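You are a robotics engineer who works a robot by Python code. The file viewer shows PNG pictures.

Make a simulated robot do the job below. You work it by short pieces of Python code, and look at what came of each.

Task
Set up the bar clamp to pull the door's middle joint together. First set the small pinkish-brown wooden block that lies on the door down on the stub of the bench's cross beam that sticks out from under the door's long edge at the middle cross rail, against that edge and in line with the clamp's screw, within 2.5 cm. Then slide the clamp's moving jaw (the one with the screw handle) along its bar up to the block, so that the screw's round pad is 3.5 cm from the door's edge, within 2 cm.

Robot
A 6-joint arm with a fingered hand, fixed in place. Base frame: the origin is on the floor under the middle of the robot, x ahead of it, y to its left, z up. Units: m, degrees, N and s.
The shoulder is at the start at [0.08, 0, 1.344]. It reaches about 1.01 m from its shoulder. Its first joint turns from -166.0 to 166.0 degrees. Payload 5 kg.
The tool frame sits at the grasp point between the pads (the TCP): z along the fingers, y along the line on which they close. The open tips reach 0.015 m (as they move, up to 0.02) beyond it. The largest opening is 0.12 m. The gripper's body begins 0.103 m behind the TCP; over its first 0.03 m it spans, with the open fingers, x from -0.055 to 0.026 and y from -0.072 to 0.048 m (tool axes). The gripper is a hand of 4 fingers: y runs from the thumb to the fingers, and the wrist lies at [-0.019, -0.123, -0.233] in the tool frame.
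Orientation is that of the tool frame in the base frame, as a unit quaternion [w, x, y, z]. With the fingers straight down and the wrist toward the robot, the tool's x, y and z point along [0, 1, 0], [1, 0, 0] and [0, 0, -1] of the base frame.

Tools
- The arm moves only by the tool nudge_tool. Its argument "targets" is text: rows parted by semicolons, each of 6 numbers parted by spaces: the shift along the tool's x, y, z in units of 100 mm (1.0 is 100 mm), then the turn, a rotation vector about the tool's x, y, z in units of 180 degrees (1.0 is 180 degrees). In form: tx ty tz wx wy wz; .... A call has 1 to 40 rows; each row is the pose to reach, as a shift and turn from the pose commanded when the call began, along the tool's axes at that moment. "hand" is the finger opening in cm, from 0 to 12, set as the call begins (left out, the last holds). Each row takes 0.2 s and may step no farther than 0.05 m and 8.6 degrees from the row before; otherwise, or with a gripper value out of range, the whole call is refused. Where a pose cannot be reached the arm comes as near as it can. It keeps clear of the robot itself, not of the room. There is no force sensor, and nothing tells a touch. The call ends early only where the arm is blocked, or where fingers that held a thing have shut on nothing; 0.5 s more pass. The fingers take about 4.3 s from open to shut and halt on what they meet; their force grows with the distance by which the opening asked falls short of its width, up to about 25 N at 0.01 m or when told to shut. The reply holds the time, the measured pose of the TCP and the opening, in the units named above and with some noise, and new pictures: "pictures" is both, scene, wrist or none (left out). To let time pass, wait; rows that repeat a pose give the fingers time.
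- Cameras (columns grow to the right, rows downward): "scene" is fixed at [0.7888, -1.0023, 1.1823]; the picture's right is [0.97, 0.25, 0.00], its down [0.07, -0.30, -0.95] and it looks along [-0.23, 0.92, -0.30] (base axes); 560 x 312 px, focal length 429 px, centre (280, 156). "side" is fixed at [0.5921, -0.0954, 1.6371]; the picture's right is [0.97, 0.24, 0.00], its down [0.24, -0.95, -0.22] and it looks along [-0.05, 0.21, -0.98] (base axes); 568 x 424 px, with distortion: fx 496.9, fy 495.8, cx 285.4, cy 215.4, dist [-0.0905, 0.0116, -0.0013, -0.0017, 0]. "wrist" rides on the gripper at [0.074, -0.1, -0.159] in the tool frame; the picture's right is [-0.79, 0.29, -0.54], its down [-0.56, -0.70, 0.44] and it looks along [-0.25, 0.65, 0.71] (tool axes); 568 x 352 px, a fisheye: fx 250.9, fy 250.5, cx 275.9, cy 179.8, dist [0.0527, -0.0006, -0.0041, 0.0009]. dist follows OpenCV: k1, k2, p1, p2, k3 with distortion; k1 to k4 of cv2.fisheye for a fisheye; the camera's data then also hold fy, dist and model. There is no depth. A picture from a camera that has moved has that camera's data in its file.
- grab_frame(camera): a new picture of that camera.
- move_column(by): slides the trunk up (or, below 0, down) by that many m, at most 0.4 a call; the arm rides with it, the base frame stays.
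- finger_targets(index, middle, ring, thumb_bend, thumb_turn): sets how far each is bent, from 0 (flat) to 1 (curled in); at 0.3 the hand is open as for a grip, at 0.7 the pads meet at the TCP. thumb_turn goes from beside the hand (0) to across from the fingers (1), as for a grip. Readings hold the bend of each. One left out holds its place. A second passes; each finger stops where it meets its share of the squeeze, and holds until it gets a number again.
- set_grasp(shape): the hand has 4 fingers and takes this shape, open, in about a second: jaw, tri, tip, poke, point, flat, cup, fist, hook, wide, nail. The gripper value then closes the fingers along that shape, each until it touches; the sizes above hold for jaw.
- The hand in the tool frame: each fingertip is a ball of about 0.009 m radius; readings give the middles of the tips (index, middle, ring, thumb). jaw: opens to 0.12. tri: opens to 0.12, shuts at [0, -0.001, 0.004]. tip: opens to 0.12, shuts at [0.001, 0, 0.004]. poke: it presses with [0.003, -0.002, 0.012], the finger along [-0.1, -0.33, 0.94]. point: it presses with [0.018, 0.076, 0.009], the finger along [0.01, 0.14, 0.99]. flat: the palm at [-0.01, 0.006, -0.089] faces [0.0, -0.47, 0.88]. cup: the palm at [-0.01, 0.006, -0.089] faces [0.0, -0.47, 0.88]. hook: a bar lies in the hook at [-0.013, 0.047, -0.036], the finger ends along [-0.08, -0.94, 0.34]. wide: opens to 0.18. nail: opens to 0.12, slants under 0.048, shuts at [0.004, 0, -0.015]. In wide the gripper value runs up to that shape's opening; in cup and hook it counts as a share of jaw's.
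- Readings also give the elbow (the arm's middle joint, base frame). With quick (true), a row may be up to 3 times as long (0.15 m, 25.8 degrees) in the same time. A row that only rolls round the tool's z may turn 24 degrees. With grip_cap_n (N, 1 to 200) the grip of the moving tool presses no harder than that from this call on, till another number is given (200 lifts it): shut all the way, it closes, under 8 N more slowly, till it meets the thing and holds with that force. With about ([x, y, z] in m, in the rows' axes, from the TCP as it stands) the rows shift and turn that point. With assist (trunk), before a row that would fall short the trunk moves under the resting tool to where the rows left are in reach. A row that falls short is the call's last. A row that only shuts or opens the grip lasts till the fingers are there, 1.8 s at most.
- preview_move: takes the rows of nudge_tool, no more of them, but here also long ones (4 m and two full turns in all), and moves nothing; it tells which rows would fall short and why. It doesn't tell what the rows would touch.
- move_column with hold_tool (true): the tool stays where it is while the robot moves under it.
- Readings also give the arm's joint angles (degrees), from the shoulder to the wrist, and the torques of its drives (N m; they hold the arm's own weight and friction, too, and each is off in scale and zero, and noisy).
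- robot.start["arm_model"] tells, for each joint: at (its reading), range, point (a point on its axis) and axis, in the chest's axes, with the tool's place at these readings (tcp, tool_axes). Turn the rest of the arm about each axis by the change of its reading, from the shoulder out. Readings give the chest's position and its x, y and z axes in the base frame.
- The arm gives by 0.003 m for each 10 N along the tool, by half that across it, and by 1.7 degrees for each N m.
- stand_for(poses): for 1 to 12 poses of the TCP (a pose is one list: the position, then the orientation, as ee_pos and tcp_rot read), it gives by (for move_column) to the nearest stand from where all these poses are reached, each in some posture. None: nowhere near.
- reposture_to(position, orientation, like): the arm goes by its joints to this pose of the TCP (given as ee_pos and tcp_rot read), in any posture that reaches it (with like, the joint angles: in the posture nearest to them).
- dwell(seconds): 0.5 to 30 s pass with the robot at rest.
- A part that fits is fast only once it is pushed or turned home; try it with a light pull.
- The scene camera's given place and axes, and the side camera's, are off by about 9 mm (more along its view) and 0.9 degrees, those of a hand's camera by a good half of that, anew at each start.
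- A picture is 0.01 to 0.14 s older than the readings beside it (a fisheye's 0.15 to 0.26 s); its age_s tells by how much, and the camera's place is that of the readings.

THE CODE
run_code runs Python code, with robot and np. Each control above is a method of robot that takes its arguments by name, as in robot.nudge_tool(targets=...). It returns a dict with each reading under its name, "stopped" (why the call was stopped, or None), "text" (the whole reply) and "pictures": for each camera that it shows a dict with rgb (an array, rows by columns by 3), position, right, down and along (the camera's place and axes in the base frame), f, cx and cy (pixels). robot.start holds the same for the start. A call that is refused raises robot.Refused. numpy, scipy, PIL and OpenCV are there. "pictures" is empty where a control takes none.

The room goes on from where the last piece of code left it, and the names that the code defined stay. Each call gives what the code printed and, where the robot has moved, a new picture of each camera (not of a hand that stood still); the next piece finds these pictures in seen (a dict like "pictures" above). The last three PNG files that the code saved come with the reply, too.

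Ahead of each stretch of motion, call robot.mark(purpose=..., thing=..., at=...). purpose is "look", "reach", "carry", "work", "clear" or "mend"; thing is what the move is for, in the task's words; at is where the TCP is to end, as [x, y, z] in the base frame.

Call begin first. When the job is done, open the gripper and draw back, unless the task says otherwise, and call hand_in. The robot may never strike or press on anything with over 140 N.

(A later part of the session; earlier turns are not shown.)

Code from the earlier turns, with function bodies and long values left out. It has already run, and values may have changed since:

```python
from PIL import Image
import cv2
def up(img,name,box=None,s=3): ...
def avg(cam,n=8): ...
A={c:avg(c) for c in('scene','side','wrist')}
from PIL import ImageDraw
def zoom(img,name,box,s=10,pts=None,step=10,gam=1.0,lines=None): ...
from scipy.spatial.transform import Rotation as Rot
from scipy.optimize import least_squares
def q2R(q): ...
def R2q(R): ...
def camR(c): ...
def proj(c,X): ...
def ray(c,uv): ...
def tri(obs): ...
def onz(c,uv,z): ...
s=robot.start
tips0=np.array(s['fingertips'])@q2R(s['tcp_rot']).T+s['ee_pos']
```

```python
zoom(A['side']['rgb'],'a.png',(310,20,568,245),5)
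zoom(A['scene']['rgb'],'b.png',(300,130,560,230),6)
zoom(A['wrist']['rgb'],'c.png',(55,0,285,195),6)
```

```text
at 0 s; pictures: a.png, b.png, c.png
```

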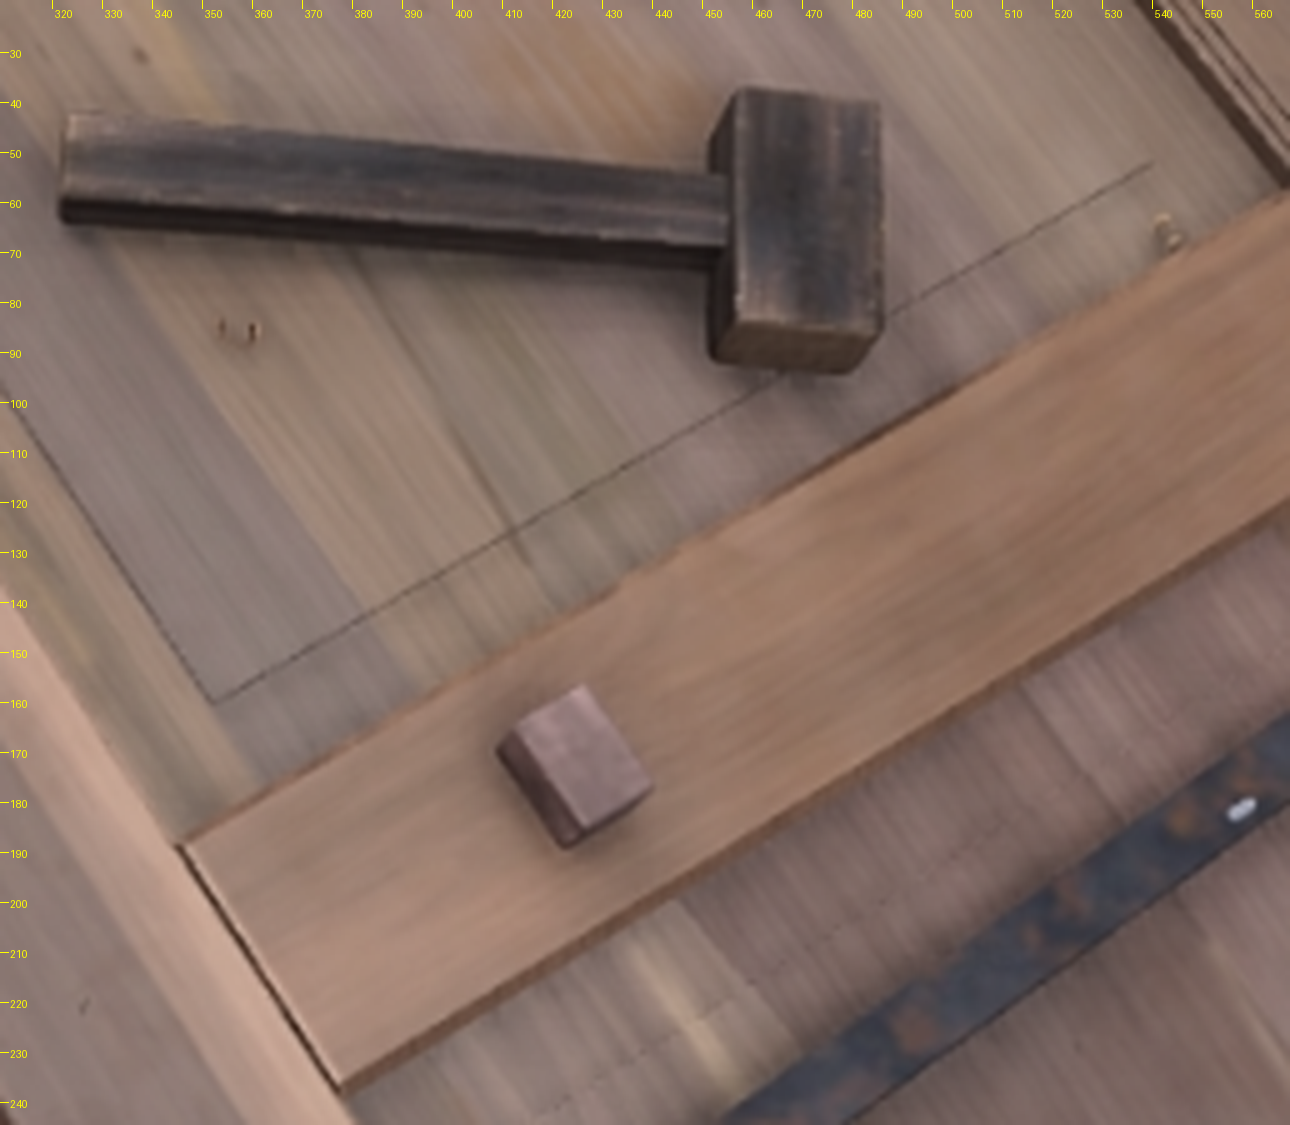

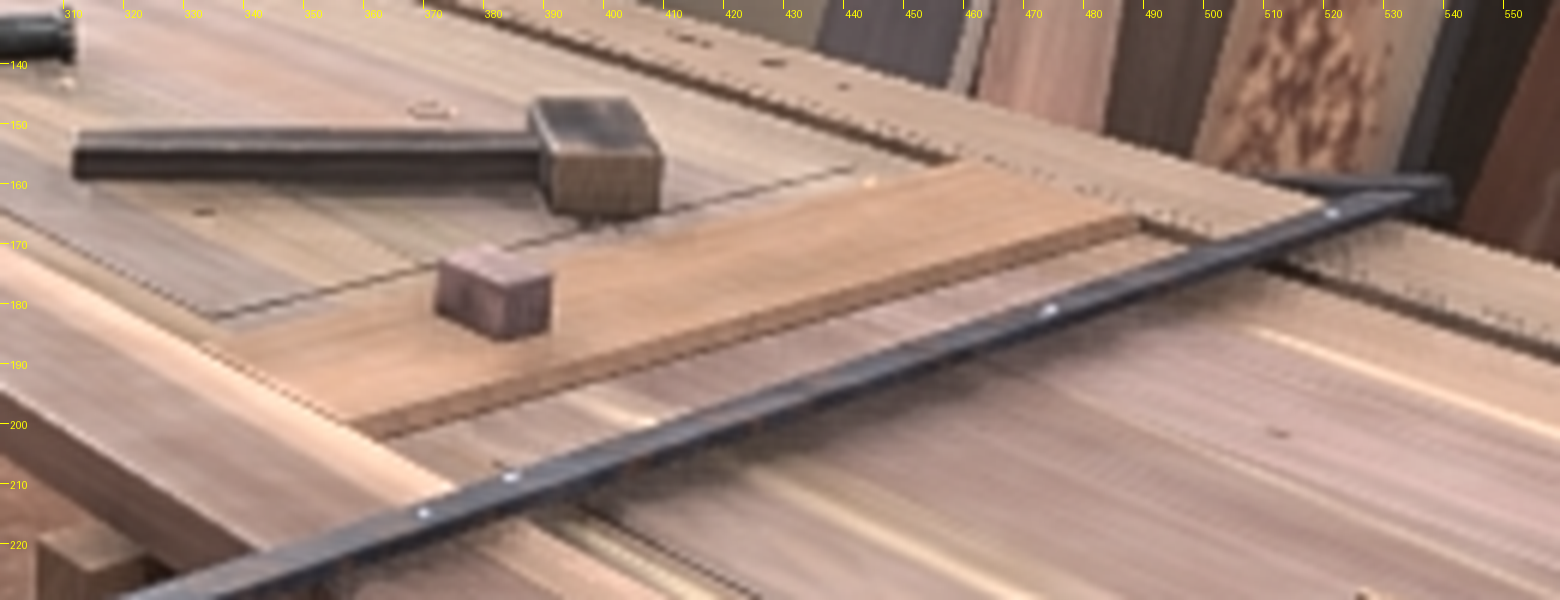

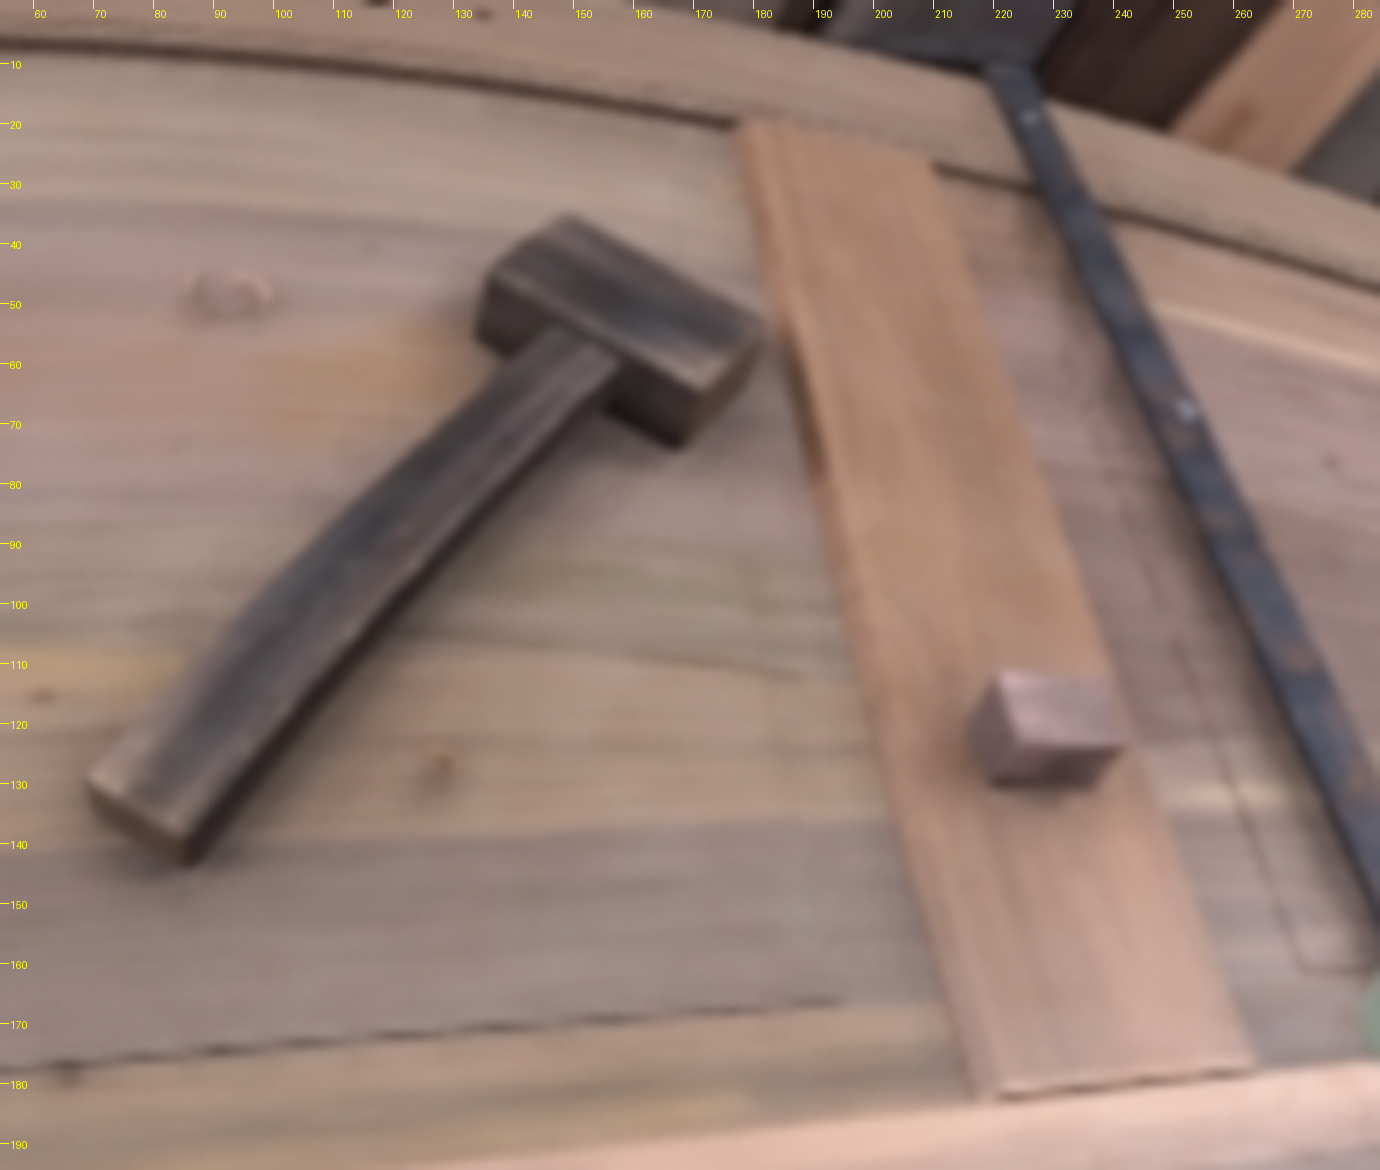

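```python
OBS={
'B1':dict(side=(411.8,164.8),scene=(372.8,172.7),w0=(223.8,123.3)),
'B2':dict(side=(426.4,185.5),scene=(383.6,177.0),w0=(241.6,123.8)),
'B3':dict(side=(440.4,176.5),scene=(391.7,174.9),w0=(238.5,112.3)),
'B4':dict(side=(426.2,155.9),scene=(380.7,170.3),w0=(220.8,111.0)),
'B1b':dict(side=(408.3,169.5),scene=(371.7,181.9),w0=(219,131)),
'B2b':dict(side=(422.3,189.8),scene=(382.7,186.8),w0=(236.6,131.3)),
'S1':dict(side=(301.2,263),scene=(305.6,219.2),w0=(264.6,245.4)),
'S2':dict(side=(312.2,279.5),scene=(314.3,224.7),w0=(278,240.3)),
'R1':dict(side=(345.3,188.5),w0=(220.8,182.3)),
'R2':dict(side=(377.5,237.5),w0=(263.3,178.0),scene=(357.3,200)),
'R3':dict(w0=(209.8,26.5),scene=(489.3,165.3)),
'riv':dict(side=(245.9,394.6),scene=(264.8,248.3),w0=(357,302.7)),
'p1':dict(side=(386.5,301),scene=(370,214.9)),
'p2':dict(side=(410.5,277.2),scene=(384.5,208.8)),
'p3':dict(side=(557.8,181.3),scene=(474.3,181),w0=(252.2,67.6)),
'p4':dict(scene=(521.5,164.8),w0=(226.2,19)),
'M1':dict(side=(456.8,83.3),scene=(391.5,155.3),w0=(170.3,64.5)),
'M2':dict(side=(486,85),scene=(410,155.3),w0=(182,53)),
'M3':dict(side=(485.3,40),scene=(404.3,145.6),w0=(149.3,34.8)),
'M4':dict(side=(457,36.8),scene=(388.3,145.6),w0=(135.3,45.3)),
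'M5':dict(side=(452,92),scene=(391.5,165),w0=(167.7,74.3)),
'H1':dict(side=(321.8,59),scene=(311.7,154),w0=(85.2,137.8)),
'H2':dict(side=(323,42),scene=(312.5,151),w0=(69,129)),
'J1':dict(side=(275.8,389.8),scene=(289.3,244)),
'J2':dict(side=(291.5,379),scene=(302.3,239)),
'E1':dict(side=(237,391),scene=(257.5,250),w0=(353,308.5)),
'E2':dict(side=(245.5,405.5),scene=(264.5,253.7),w0=(361.3,303.8)),
}
KNOWN=[('scene',tips0[3],(240.6,93.5),1),('scene',tips0[2],(284.7,96.5),1),('side',tips0[2],(269.5,155),1.5),
('w0',tips0[0],(290,169),1.5),('w0',tips0[1],(307,182.5),1.5),('w0',tips0[2],(326,192.5),1.5),('w0',tips0[3],(245,316),3)]
CAM={'side':A['side'],'scene':A['scene'],'w0':A['wrist']}
LEVEL=[['B1','B2','B3','B4'],['B1b','B2b','R1','R2','R3'],['p1','p2','p3','p4','E1','E2'],['S1','S2'],['J1','J2']]
def corr(c,p):
    R=camR(c); R2=R@Rot.from_rotvec(p[3:]).as_matrix(); d=dict(c)
    d['position']=np.array(c['position'])+R@p[:3]; d['right'],d['down'],d['along']=R2.T; return d
def grp(k): return 0 if k.startswith('side') else 1 if k.startswith('scene') else 2
def BA(verbose=True):
    global CP,C,X
    names=list(OBS); X0=np.array([tri([(CAM[c],uv) for c,uv in OBS[n].items()]) for n in names])
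    def res(v):
        cp=v[:18].reshape(3,6); Xs=dict(zip(names,v[18:].reshape(-1,3))); Cc={k:corr(c,cp[grp(k)]) for k,c in CAM.items()}; r=[]
        for k in Cc:
            ns=[n for n in names if k in OBS[n]]
            if ns: r+=list(((proj(Cc[k],np.array([Xs[n] for n in ns]))-np.array([OBS[n][k] for n in ns]))/(0.5 if grp(k)<2 else 0.7)).ravel())
        for k,Pt,uv,sg in KNOWN: r+=list((proj(Cc[k],Pt)[0]-uv)/sg)
        for g in LEVEL:
            z=np.array([Xs[n][2] for n in g]); r+=list((z-z.mean())/0.0007)
        for i,f in enumerate((1,1,.55)): r+=list(cp[i,:3]/(f*np.array([.005,.005,.009])))+list(cp[i,3:]/(f*np.radians(.55)))
        return np.array(r)
    so=least_squares(res,np.r_[np.zeros(18),X0.ravel()],x_scale=0.01,loss='soft_l1',f_scale=2)
    CP=so.x[:18].reshape(3,6); X=dict(zip(names,so.x[18:].reshape(-1,3))); C={k:corr(c,CP[grp(k)]) for k,c in CAM.items()}
    sd=np.sqrt(np.diag(np.linalg.inv(so.jac.T@so.jac)))[18:].reshape(-1,3)
    if verbose:
        print('cost',so.cost); print(CP[:,:3],np.degrees(CP[:,3:]))
        for i,n in enumerate(names): print(n,X[n],sd[i],' '.join('%s:%.1f'%(k,np.linalg.norm(proj(C[k],X[n])[0]-uv)) for k,uv in OBS[n].items()))
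        for k,Pt,uv,sg in KNOWN: print(k,proj(C[k],Pt)[0]-uv)
BA()
```

```text
cost 23.5855966801471
[[ 0.0027 -0.0027 -0.0001]
 [-0.0012  0.0002 -0.0008]
 [ 0.0004  0.0002  0.0036]] [[ 0.3979  0.5383  0.2667]
 [-0.0954  0.3115  0.1952]
 [-0.0338 -0.1209 -0.3435]]
B1 [0.7663 0.273  0.7281] [0.0025 0.0021 0.0024] side:0.3 scene:0.6 w0:0.3
B2 [0.8009 0.2387 0.7283] [0.0026 0.0021 0.0024] side:0.2 scene:0.1 w0:0.5
B3 [0.8248 0.2628 0.7285] [0.0028 0.0022 0.0024] side:0.1 scene:0.1 w0:0.6
B4 [0.7908 0.2976 0.7285] [0.0026 0.0023 0.0024] side:0.3 scene:0.1 w0:0.7
B1b [0.7668 0.2739 0.6959] [0.0025 0.0022 0.0026] side:0.1 scene:0.2 w0:0.6
B2b [0.8015 0.2391 0.6959] [0.0027 0.0022 0.0026] side:0.1 scene:0.4 w0:0.4
S1 [0.6009 0.0449 0.6585] [0.0018 0.0019 0.0027] side:0.1 scene:0.1 w0:0.4
S2 [0.6297 0.018  0.6586] [0.0019 0.002  0.0027] side:0.0 scene:0.1 w0:0.0
R1 [0.6514 0.2047 0.6956] [0.002  0.0019 0.0026] side:0.0 w0:0.1
R2 [0.7328 0.1234 0.6954] [0.0023 0.0019 0.0026] side:0.3 w0:1.2 scene:0.2
R3 [1.1565 0.5386 0.6953] [0.0052 0.0051 0.0026] w0:0.6 scene:0.5
riv [ 0.5599 -0.2177  0.7107] [0.0019 0.0028 0.0026] side:0.1 scene:0.1 w0:0.3
p1 [0.7722 0.0062 0.7074] [0.0024 0.0021 0.0025] side:0.2 scene:0.6
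p2 [0.8078 0.0601 0.7068] [0.0026 0.0021 0.0025] side:0.2 scene:0.5
p3 [1.0698 0.3212 0.7074] [0.0043 0.003  0.0025] side:0.2 scene:0.6 w0:0.4
p4 [1.2547 0.5301 0.707 ] [0.0057 0.0052 0.0026] scene:0.2 w0:0.2
M1 [0.8262 0.4716 0.7263] [0.0031 0.0034 0.0029] side:0.4 scene:0.5 w0:0.3
M2 [0.8868 0.4818 0.7286] [0.0034 0.0035 0.003 ] side:0.2 scene:0.3 w0:0.5
M3 [0.8707 0.5848 0.732 ] [0.0035 0.0042 0.0031] side:0.2 scene:0.2 w0:0.6
M4 [0.8115 0.5786 0.7283] [0.0032 0.0042 0.0032] side:0.2 scene:0.5 w0:1.2
M5 [0.8282 0.4701 0.6916] [0.0032 0.0034 0.0031] side:0.2 scene:0.4 w0:0.5
H1 [0.5445 0.4644 0.7124] [0.002  0.0033 0.0034] side:0.4 scene:0.1 w0:0.8
H2 [0.5388 0.5041 0.7115] [0.0021 0.0037 0.0035] side:0.3 scene:0.4 w0:0.2
J1 [ 0.6095 -0.1963  0.7164] [0.002  0.0027 0.0025] side:0.2 scene:0.3
J2 [ 0.6326 -0.171   0.7168] [0.002  0.0026 0.0025] side:0.1 scene:0.3
E1 [ 0.543  -0.2161  0.7061] [0.0019 0.0028 0.0025] side:0.2 scene:1.2 w0:0.9
E2 [ 0.564  -0.2364  0.7076] [0.002  0.0029 0.0025] side:0.1 scene:0.5 w0:0.7
scene [ 0.3433 -0.1921]
scene [-0.3094  0.4892]
side [-1.0286  0.6759]
w0 [-0.3584 -0.306 ]
w0 [-0.1497 -0.6467]
w0 [-0.0675  0.0782]
w0 [ 1.2708 -0.5497]
at 0 s; pictures: none, as the robot has not moved
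```

```python
zd=0.6956
# door edge: subpixel edge in side picture
g=A['side']['rgb'].astype(float).sum(2)
E=[]
for v in list(range(175,305,5))+list(range(340,420,5)):
    u0=int(round(300+(v-225)*(353-300)/(311-225)))
    row=g[v,u0-6:u0+7]; d=np.diff(row); i=np.argmax(d); w=np.clip(d[max(i-1,0):i+2],0,None); uu=u0-6+.5+np.dot(w,np.arange(max(i-1,0),max(i-1,0)+len(w)))/w.sum()
    E.append(onz(C['side'],(uu,v),zd))
E=np.array(E); m=E.mean(0); vt=np.linalg.svd(E-m)[2]; e=vt[0]*np.sign(vt[0][1]); n=np.array([e[1],-e[0],0])
print(e,n,np.degrees(np.arctan2(n[1],n[0])),np.std((E-m)@n))
Sm=(X['S1']+X['S2'])/2; O=m+e*((Sm-m)@e); O[2]=0
D=np.array([n,e,[0,0,1]]).T
toD=lambda p:(np.array(p)-O)@D
frD=lambda p:O+np.array(p)@D.T
print('O',O)
for k in X: print(k,toD(X[k]))
print('edge wrist',[toD(onz(C['w0'],uv,zd)) for uv in[(205,242.5),(250,231),(300,218)]])
print('edge scene',[toD(onz(C['scene'],uv,zd)) for uv in[(290,188.7),(342,221.3),(385,249)]])
for nm,uv in dict(padA=(245,307.3),padB=(252.6,318.8),hend=(156,374),hneck=(210,338.5),boss1=(237.8,312.5),boss2=(224.5,321.5),armF0=(243.5,322),armF1=(279,360),armB0=(230.5,330),armB1=(264,372.5)).items(): print(nm,toD(onz(C['side'],uv,.703 if nm[:3]!='arm' else .714)))
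print(toD(tri([(C['side'],(248.8,313)),(C['scene'],(266.8,229))])),toD(tri([(C['side'],(210,338.5)),(C['scene'],(237.5,239.3)),(C['w0'],(317,331))])))
for uv in[(289.5,251.5),(302.5,246.8),(264.5,256.3)]:
    d=ray(C['scene'],uv);Pp=X[{289.5:'J1',302.5:'J2',264.5:'E2'}[uv[0]]]; t=np.linalg.norm((Pp-C['scene']['position'])[:2])/np.linalg.norm(d[:2]); print(C['scene']['position']+t*d)
# top-down rectified
def rect(c,z,name,nr=(-.36,.34),er=(-.2,.15),res=.0005):
    a=np.arange(*nr,res); b=np.arange(er[1],er[0],-res); aa,bb=np.meshgrid(a,b)
    uv=proj(c,frD(np.stack([aa.ravel(),bb.ravel(),np.full(aa.size,z)],1))).astype(np.float32).reshape(*aa.shape,2)
    im=cv2.remap(c['rgb'],uv[...,0],uv[...,1],cv2.INTER_CUBIC); im=Image.fromarray((255*(im/255.)**.75).astype(np.uint8)); d=ImageDraw.Draw(im)
    for x in np.arange(np.ceil(nr[0]/.02)*.02,nr[1],.02):
        d.text(((x-nr[0])/res,2),'%d'%round(x*100),fill='yellow')
        for y in np.arange(np.ceil(er[0]/.02)*.02,er[1],.02):
            U,V=(x-nr[0])/res,(er[1]-y)/res; d.ellipse([U-1,V-1,U+1,V+1],fill='cyan')
    for y in np.arange(np.ceil(er[0]/.02)*.02,er[1],.02): d.text((2,(er[1]-y)/res),'%d'%round(y*100),fill='yellow')
    im.save(name)
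rect(C['side'],.705,'a.png')
```

```text
[-0.7041  0.7101 -0.    ] [0.7101 0.7041 0.    ] 44.75435605336634 0.00022160321869780746
O [0.6383 0.0543 0.    ]
B1 [0.2449 0.0651 0.7281]
B2 [0.2452 0.0165 0.7283]
B3 [0.2792 0.0167 0.7285]
B4 [0.2796 0.0654 0.7285]
B1b [0.2459 0.0655 0.6959]
B2b [0.246  0.0163 0.6959]
S1 [-0.0332  0.0197  0.6585]
S2 [-0.0317 -0.0197  0.6586]
R1 [0.1152 0.0976 0.6956]
R2 [ 0.1157 -0.0175  0.6954]
R3 [ 0.709  -0.0209  0.6953]
riv [-0.2472 -0.138   0.7107]
p1 [ 0.0612 -0.1285  0.7074]
p2 [ 0.1244 -0.1153  0.7068]
p3 [ 0.4943 -0.1143  0.7074]
p4 [ 0.7727 -0.0961  0.707 ]
M1 [0.4272 0.1641 0.7263]
M2 [0.4775 0.1286 0.7286]
M3 [0.5385 0.2131 0.732 ]
M4 [0.4921 0.2504 0.7283]
M5 [0.4276 0.1615 0.6916]
H1 [0.2222 0.3573 0.7124]
H2 [0.246  0.3895 0.7115]
J1 [-0.1969 -0.1577  0.7164]
J2 [-0.1627 -0.156   0.7168]
E1 [-0.2581 -0.1249  0.7061]
E2 [-0.2574 -0.1541  0.7076]
edge wrist [array([-0.0006,  0.1683,  0.6956]), array([0.0006, 0.0675, 0.6956]), array([ 0.0003, -0.077 ,  0.6956])]
edge scene [array([-0.0008,  0.1514,  0.6956]), array([-0.0042, -0.0992,  0.6956]), array([-0.0085, -0.2551,  0.6956])]
padA [-0.1705 -0.002   0.703 ]
padB [-0.1691 -0.0275  0.703 ]
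hend [-0.3707 -0.0238  0.703 ]
hneck [-0.2544 -0.0184  0.703 ]
boss1 [-0.1868 -0.0034  0.703 ]
boss2 [-0.2162 -0.0051  0.703 ]
armF0 [-0.1859 -0.0245  0.714 ]
armF1 [-0.1651 -0.1161  0.714 ]
armB0 [-0.2134 -0.0248  0.714 ]
armB1 [-0.1994 -0.1211  0.714 ]
[-0.1715 -0.0128  0.6805] [-0.2577 -0.0171  0.6784]
[ 0.6096 -0.1962  0.6974]
[ 0.6336 -0.1708  0.6981]
[ 0.5644 -0.2363  0.7025]
at 0 s; pictures: a.png
```

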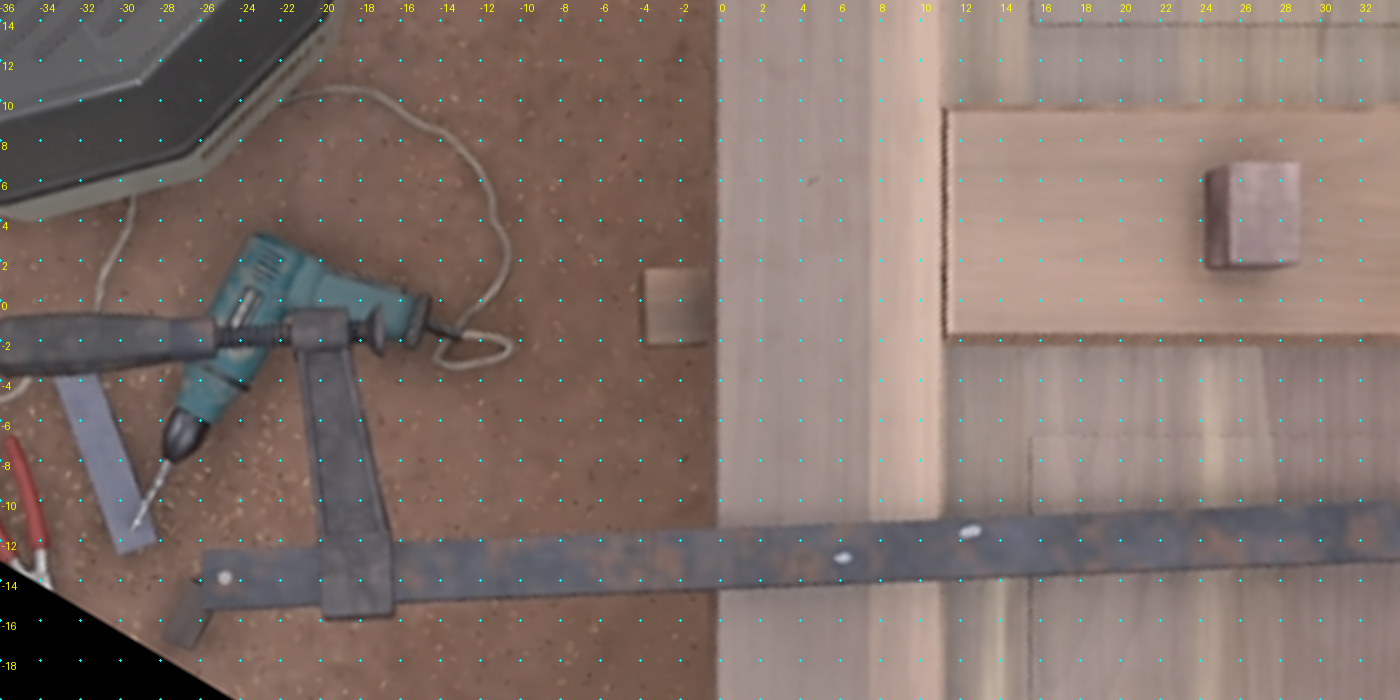

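```python
LEVEL=[['B1','B2','B3','B4'],['B1b','B2b','R1','R2','R3'],['S1','S2'],['J1','J2']]
BA(False)
print(CP[:,:3],np.degrees(CP[:,3:]))
for k in ['B1','B2','B3','B4','B1b','B2b','S1','S2','R1','R2','riv','p1','p2','p3','p4','J1','J2','E1','E2']: print(k,toD(X[k]))
am=robot.start['arm_model']; IDX=[0,1,3,4,5,6]
def fk(q,cz):
    R=np.eye(3); t=np.zeros(3); pts=[]
    for j,i in enumerate(IDX):
        a=np.array(am['axis'][i]); p=np.array(am['point'][i]); Ri=Rot.from_rotvec(a/np.linalg.norm(a)*np.radians(q[j]-am['at'][i])).as_matrix()
        pts.append(R@p+t+[0,0,cz]); t=t+R@(p-Ri@p); R=R@Ri
    return R@np.array(am['tcp'])+t+[0,0,cz], R@np.array(am['tool_axes']).T, pts
lo=np.array([am['range'][i][0] for i in IDX]); hi=np.array([am['range'][i][1] for i in IDX]); q0=np.array([am['at'][i] for i in IDX])
def ik(p,R,cz,qi):
    def f(q):
        a,b,_=fk(q,cz); return np.r_[(a-p),.3*Rot.from_matrix(b@R.T).as_rotvec()]
    so=least_squares(f,np.clip(qi,lo+.01,hi-.01),bounds=(lo,hi)); return so.x,np.linalg.norm(so.fun)
def Rt(yaw,tilt=0,pitch=0):
    a=np.radians(yaw); y=np.array([np.cos(a),np.sin(a),0]); z=np.array([0,0,-1.]); R=np.array([np.cross(y,z),y,z]).T
    return R@Rot.from_rotvec([0,np.radians(tilt),0]).as_matrix()@Rot.from_rotvec([np.radians(pitch),0,0]).as_matrix()
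for tilt in(0,10):
  keys=[(frD([.262,.041,.79]),Rt(-45.2,tilt)),(frD([.262,.041,.72]),Rt(-45.2,tilt)),(frD([-.02,0,.75]),Rt(-45.2,tilt)),(frD([-.017,0,.683]),Rt(-45.2,tilt)),(frD([-.1,-.03,.77]),Rt(5)),(frD([-.19,-.07,.76]),Rt(55,-10)),(frD([-.19,-.07,.695]),Rt(55,-10)),(frD([-.057,-.064,.695]),Rt(55,-10)),(frD([-.08,-.064,.82]),Rt(55,-10))]
  print(robot.stand_for(poses=[list(p)+R2q(R) for p,R in keys])['text'])
  for by in(0,-.1,-.15,-.2):
    q=q0; print('tilt',tilt,'by',by)
    for p,R in keys:
        q,er=ik(p,R,1.3437+by,q); print('  ',np.round(q),round(er,4))
print(Rt(-45.2,10))
```

```text
[[ 0.002  -0.0025 -0.0002]
 [-0.0015  0.0008 -0.0006]
 [ 0.0004  0.0006  0.0036]] [[ 0.4214  0.6148  0.2376]
 [-0.0651  0.3348  0.0453]
 [ 0.0729 -0.1051 -0.2599]]
B1 [0.2453 0.065  0.729 ]
B2 [0.2457 0.0164 0.7292]
B3 [0.2797 0.0166 0.7295]
B4 [0.28   0.0653 0.7295]
B1b [0.2464 0.0653 0.6968]
B2b [0.2464 0.0162 0.6969]
S1 [-0.0325  0.0195  0.6586]
S2 [-0.031  -0.0198  0.6587]
R1 [0.1156 0.0974 0.6965]
R2 [ 0.1162 -0.0177  0.6963]
riv [-0.2466 -0.1381  0.7105]
p1 [ 0.0613 -0.1288  0.7098]
p2 [ 0.1255 -0.1152  0.7062]
p3 [ 0.4934 -0.1143  0.7107]
p4 [ 0.7733 -0.096   0.7088]
J1 [-0.1962 -0.1578  0.7164]
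J2 [-0.1621 -0.1561  0.7168]
E1 [-0.2575 -0.1251  0.703 ]
E2 [-0.2568 -0.1544  0.7086]
by: None
tilt 0 by 0
   [-29.  60.  12. -39. -64.  89.] 0.0179
   [-28.  55.  12. -41. -57.  93.] 0.0445
   [-18.  55.   2. -44. -64.  88.] 0.138
   [-17.  49.   2. -48. -55.  95.] 0.1031
   [ 14.  55.   2.  26. -47. -39.] 0.199
   [  32.   54.    2.   45.  -72. -115.] 0.1462
   [  32.   48.    2.   48.  -64. -120.] 0.1151
   [  16.   51.    2.   49.  -52. -107.] 0.0889
   [ 19.  61.   2.  42. -70. -98.] 0.1498
tilt 0 by -0.1
   [-29.  57.  34. -36. -81.  77.] 0.0
   [-29.  62.  12. -39. -67.  88.] 0.0082
   [-17.  64.   2. -39. -76.  79.] 0.1769
   [-18.  58.   2. -42. -68.  85.] 0.1504
   [ 13.  66.   2.  19. -63. -30.] 0.2362
   [  32.   63.    2.   42.  -83. -106.] 0.1853
   [  32.   57.    2.   44.  -76. -112.] 0.1611
   [ 17.  59.   2.  43. -64. -98.] 0.1333
   [ 18.  70.   2.  38. -80. -90.] 0.1799
tilt 0 by -0.15
   [-29.  57.  43. -35. -89.  72.] 0.0
   [-29.  58.  28. -36. -78.  79.] 0.0
   [ -14.   17.  108.  -32. -102.   46.] 0.0
   [-15.  14. 101. -31. -93.  52.] 0.0
   [ 10.  11. 121.   9. -96. -11.] 0.0
   [  29.   16.  112.   38. -109.  -69.] 0.0
   [  29.   12.  106.   37. -101.  -75.] 0.0
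   [ 14.  18.  97.  31. -91. -65.] 0.0
   [  16.   25.  109.   34. -109.  -56.] 0.0
tilt 0 by -0.2
   [-29.  58.  48. -35. -94.  68.] 0.0
   [-29.  57.  40. -35. -86.  73.] 0.0
   [ -14.   21.  112.  -33. -109.   42.] 0.0
   [ -15.   17.  106.  -32. -100.   48.] 0.0
   [  10.   16.  125.    9. -105.  -10.] 0.0
   [  29.   20.  116.   40. -115.  -63.] 0.0018
   [  29.   15.  111.   38. -107.  -70.] 0.0
   [ 14.  21. 101.  31. -98. -61.] 0.0
   [  16.   30.  112.   35. -115.  -52.] 0.0
by: -0.2
tilt 10 by 0
   [-28.  50.  30. -37. -64.  88.] 0.0
   [-28.  53.  12. -43. -50. 100.] 0.0206
   [-16.  53.   2. -45. -56.  94.] 0.165
   [-16.  47.   2. -52. -45. 103.] 0.1273
   [ 14.  55.   2.  26. -47. -39.] 0.199
   [  32.   54.    2.   45.  -72. -115.] 0.1462
   [  32.   48.    2.   48.  -64. -120.] 0.1151
   [  16.   51.    2.   49.  -52. -107.] 0.0889
   [ 19.  61.   2.  42. -70. -98.] 0.1498
tilt 10 by -0.1
   [-28.  47.  53. -33. -81.  76.] 0.0
   [-28.  48.  40. -35. -70.  84.] 0.0
   [-12.  10. 109. -25. -89.  54.] 0.0
   [-12.   7. 100. -26. -79.  59.] 0.0
   [ 10.   7. 117.   9. -88. -12.] 0.0
   [  29.   13.  107.   37. -103.  -74.] 0.0
   [ 29.  10. 100.  36. -95. -80.] 0.0
   [ 14.  17.  90.  31. -84. -69.] 0.0
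   [  16.   21.  106.   33. -103.  -60.] 0.0
tilt 10 by -0.15
   [-28.  48.  59. -32. -87.  72.] 0.0
   [-28.  47.  50. -33. -78.  78.] 0.0
   [-12.  13. 114. -25. -96.  50.] 0.0
   [-12.   9. 106. -25. -86.  55.] 0.0
   [ 10.  11. 121.   9. -96. -11.] 0.0
   [  29.   16.  112.   38. -109.  -69.] 0.0
   [  29.   12.  106.   37. -101.  -75.] 0.0
   [ 14.  18.  97.  31. -91. -65.] 0.0
   [  16.   25.  109.   34. -109.  -56.] 0.0
tilt 10 by -0.2
   [-28.  50.  63. -32. -92.  69.] 0.0
   [-28.  48.  57. -33. -84.  74.] 0.0
   [ -12.   17.  118.  -26. -104.   47.] 0.0
   [-12.  12. 112. -25. -94.  52.] 0.0
   [  10.   16.  125.    9. -105.  -10.] 0.0
   [  29.   20.  116.   40. -115.  -63.] 0.0018
   [  29.   15.  111.   38. -107.  -70.] 0.0
   [ 14.  21. 101.  31. -98. -61.] 0.0
   [  16.   30.  112.   35. -115.  -52.] 0.0
[[ 0.6988  0.7046  0.1232]
 [ 0.6939 -0.7096  0.1224]
 [ 0.1736  0.     -0.9848]]
at 0 s; pictures: scene, wrist, side
```

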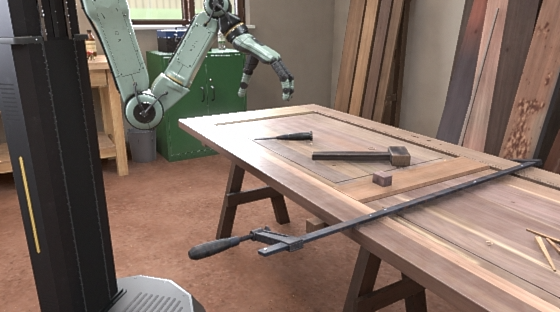

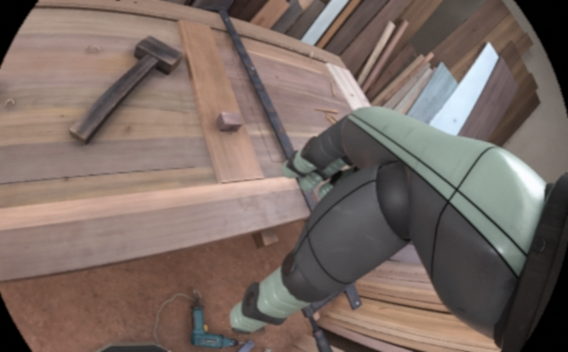

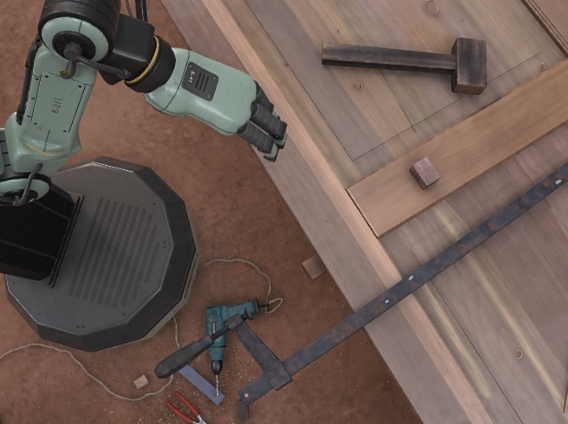

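```python
from scipy.spatial.transform import Slerp
from scipy.special import comb
def bez(ctrl,R0,R1,N,rs=(0,1)):
    ctrl=np.array(ctrl,float); k=len(ctrl)-1; t=np.linspace(0,1,400)
    B=sum(comb(k,i)*((1-t)**(k-i)*t**i)[:,None]*ctrl[i] for i in range(k+1))
    L=np.r_[0,np.cumsum(np.linalg.norm(np.diff(B,axis=0),axis=1))]; out=[]; sl=Slerp([0,1],Rot.from_matrix([R0,R1]))
    for i in range(1,N+1):
        u=i/N; s=u*u*(3-2*u); p=np.array([np.interp(s*L[-1],L,B[:,j]) for j in range(3)])
        w=np.clip((s-rs[0])/(rs[1]-rs[0]),0,1); out.append((p,sl(w).as_matrix()))
    return out
def rows(path,p0,R0):
    return '; '.join(' '.join('%.5f'%v for v in np.r_[R0.T@(p-p0)*10,Rot.from_matrix(R0.T@R).as_rotvec()/np.pi]) for p,R in path)
def check(path,p0,R0,cz,q):
    pp,RR=p0,R0
    for p,R in path:
        q,er=ik(p,R,cz,q); print(toD(p),np.round(q),round(er,4),round(np.linalg.norm(p-pp),3),round(np.degrees(Rot.from_matrix(RR.T@R).magnitude()),1)); pp,RR=p,R
def show(r):
    print(r['stopped'],'t',r['clock'],'D',toD(r['ee_pos']),'err',np.array(r['ee_pos'])-cmd[0],'rot',np.degrees(Rot.from_matrix(cmd[1].T@q2R(r['tcp_rot'])).as_rotvec()),'w',r['gripper_width'],r['bend'])
    print('tips',toD(np.array(r['fingertips'])@q2R(r['tcp_rot']).T+r['ee_pos'])); print(r['joint angles'],r['joint torques'],r['chest position'])
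def go(path,**kw):
    global cmd,last
    r=robot.nudge_tool(targets=rows(path,*cmd),**kw); cmd=path[-1]; last=r; show(r); return r
Rb=Rt(-45.2,8)
p0=np.array([.4502,.1744,.976-.12]); R0=Rt(0)
pre=frD([.259,.041,.775])
path1=bez([p0,p0+[.12,.03,-.005],pre+[-.02,-.01,.06],pre],R0,Rb,16,(0,.95))
check(path1,p0,R0,1.2237,q0)
```

```text
[-0.0454  0.2156  0.8558] [ -32.    6.  142.  -21. -114.   18.] 0.0 0.004 0.5
[-0.0352  0.2095  0.8553] [ -32.    7.  140.  -21. -113.   20.] 0.0 0.012 1.5
[-0.0194  0.2001  0.8544] [ -31.    9.  137.  -22. -112.   22.] 0.0 0.018 2.4
[0.0012 0.188  0.853 ] [ -31.   11.  133.  -23. -111.   24.] 0.0 0.024 3.1
[0.0255 0.1736 0.8511] [ -31.   14.  127.  -24. -109.   28.] 0.0 0.028 3.7
[0.0526 0.1576 0.8485] [ -30.   18.  122.  -25. -107.   32.] 0.0 0.032 4.1
[0.0816 0.1406 0.8451] [ -30.   21.  115.  -27. -105.   36.] 0.0 0.034 4.4
[0.1114 0.1231 0.8407] [ -29.   25.  107.  -28. -103.   41.] 0.0 0.035 4.5
[0.1412 0.1058 0.8352] [ -29.   29.   99.  -29. -100.   47.] 0.0 0.035 4.5
[0.1699 0.0892 0.8286] [-29.  33.  91. -30. -98.  52.] 0.0 0.034 4.4
[0.1964 0.0741 0.8205] [-29.  37.  82. -31. -95.  58.] 0.0 0.032 4.1
[0.2197 0.0611 0.8109] [-28.  40.  73. -32. -92.  64.] 0.0 0.028 3.7
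[0.2383 0.051  0.8   ] [-28.  44.  65. -33. -88.  69.] 0.0 0.024 3.1
[0.2511 0.0445 0.7884] [-28.  47.  58. -33. -86.  73.] 0.0 0.018 2.0
[0.2574 0.0416 0.7788] [-28.  48.  54. -33. -83.  75.] 0.0 0.012 0.0
[0.259 0.041 0.775] [-28.  48.  52. -33. -82.  75.] 0.0 0.004 0.0
at 0 s; pictures: none, as the robot has not moved
```

```python
robot.mark(purpose='reach',thing='small pinkish-brown wooden block',at=[float(v) for v in frD([.262,.041,.726])])
r=robot.move_column(by=-0.12)
print(r['text'])
cmd=(np.array(r['ee_pos']),Rt(0))
p0=cmd[0]
path1=bez([p0,p0+[.12,.03,-.005],pre+[-.02,-.01,.06],pre],R0,Rb,16,(0,.95))
pv=robot.preview_move(targets=rows(path1,*cmd)); print(pv['text'])
r=go(path1,hand=8.0)
```

```text
clock: 2.0
ee_pos: [0.4496, 0.1741, 0.8571]
tcp_rot: [0.0, 0.707, 0.708, -0.001]
gripper_width: 0.1196
shape: jaw
bend: [0.3, 0.3, 0.3, 0.3, 0.97]
fingertips: [[0.0083, 0.0681, 0.0039], [-0.0143, 0.0689, 0.005], [-0.0364, 0.0685, 0.0006], [-0.0007, -0.0703, 0.0015]]
joint angles: [-32.1, 5.6, 0.0, 142.2, -20.4, -113.8, 18.0]
joint torques: [1.1, 9.57, -0.19, 6.14, -0.12, 1.33, 0.15]
elbow: [0.1464, 0.0396, 0.824]
trunk travel left (down, up): [-0.503, 0.337]
chest position: [-0.0007, 0.0006, 1.224]
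chest axes: [[1.0, 0.0, 0.0002], [0.0, 1.0, 0.0], [-0.0002, 0.0, 1.0]]
every row is in reach
fingertips at the last pose, as now bent (base frame): [[0.848, 0.224, 0.771], [0.833, 0.208, 0.767], [0.817, 0.192, 0.769], [0.745, 0.316, 0.772]]
None t 5.6 D [0.2598 0.0405 0.774 ] err [ 0.0009  0.0002 -0.001 ] rot [0.1712 0.0123 0.0142] w 0.0819 [0.43, 0.43, 0.43, 0.42, 0.99]
tips [[ 0.2681 -0.0086  0.7695]
 [ 0.2474 -0.0085  0.7669]
 [ 0.2242 -0.0094  0.769 ]
 [ 0.2602  0.0904  0.7699]]
[-28.2, 48.2, 0.0, 51.6, -33.2, -82.1, 75.5] [1.18, 27.34, 0.38, 9.87, -1.17, 0.69, 0.12] [-0.0005, 0.0007, 1.224]
at 6 s; pictures: scene, wrist, side
```

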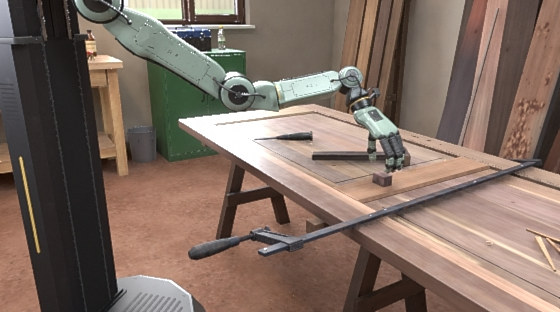

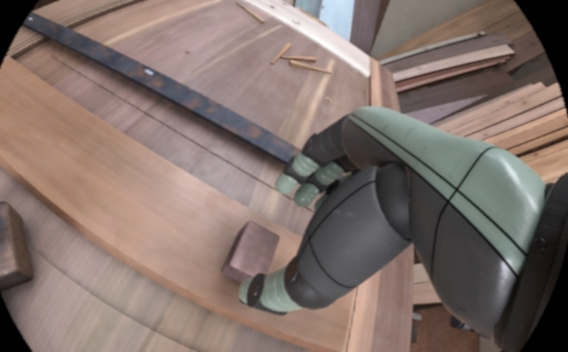

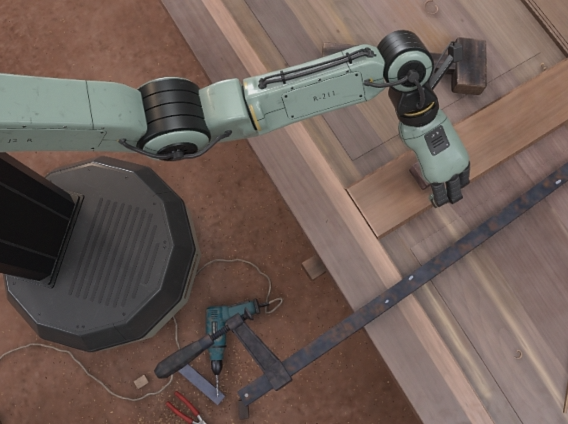

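```python
A1={c:avg(c,6) for c in('scene','side','wrist')}
def cc(Ax): return {'side':corr(Ax['side'],CP[0]),'scene':corr(Ax['scene'],CP[1]),'wrist':corr(Ax['wrist'],CP[2])}
C1=cc(A1); r1=last
tips1=np.array(r1['fingertips'])@q2R(r1['tcp_rot']).T+r1['ee_pos']
pts=np.r_[[X[k] for k in('B1','B2','B3','B4','B1b','B2b')],[X['B3']-[0,0,.0325],X['B4']-[0,0,.0325]],tips1]
zoom(A1['wrist']['rgb'],'a.png',(210,150,350,315),8,pts=proj(C1['wrist'],pts),gam=.8)
zoom(A1['scene']['rgb'],'b.png',(355,125,425,195),14,pts=proj(C1['scene'],pts),gam=.8)
zoom(A1['side']['rgb'],'c.png',(400,150,480,220),12,pts=proj(C1['side'],pts),gam=.8)
for c in C1: print(c,proj(C1[c],pts))
print(proj(C1['wrist'],[X['p3'],X['p4'],X['R1'],X['M1'],X['M2']]))
```

```text
side [[412.0805 164.7899]
 [426.3859 185.2625]
 [440.4525 176.5369]
 [426.4322 156.0367]
 [408.3401 169.6299]
 [422.157  189.7925]
 [435.429  181.4484]
 [421.8919 161.5444]
 [449.8936 184.2101]
 [440.4737 190.0522]
 [430.9746 196.368 ]
 [416.4441 142.8978]]
scene [[372.297  172.3896]
 [383.6002 177.0863]
 [391.8226 174.9543]
 [380.5899 170.2854]
 [371.7967 182.0256]
 [383.0307 187.0886]
 [390.9634 184.9299]
 [379.8388 180.0003]
 [396.29   165.4669]
 [391.0463 167.4583]
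 [385.4687 168.2292]
 [371.1512 156.8694]]
wrist [[261.4096 277.1404]
 [277.2094 232.6416]
 [247.1279 216.4469]
 [226.6194 260.0757]
 [248.0886 282.9435]
 [263.8406 242.3164]
 [236.9388 228.3875]
 [217.9149 268.0243]
 [283.3342 183.0445]
 [301.03   195.5459]
 [322.6916 205.6453]
 [253.3805 289.3517]]
[[147.998   70.6872]
 [ 30.5576  18.73  ]
 [342.9011 351.254 ]
 [ 15.3114 265.6297]
 [  3.2308 196.7633]]
at 6 s; pictures: a.png, b.png, c.png
```

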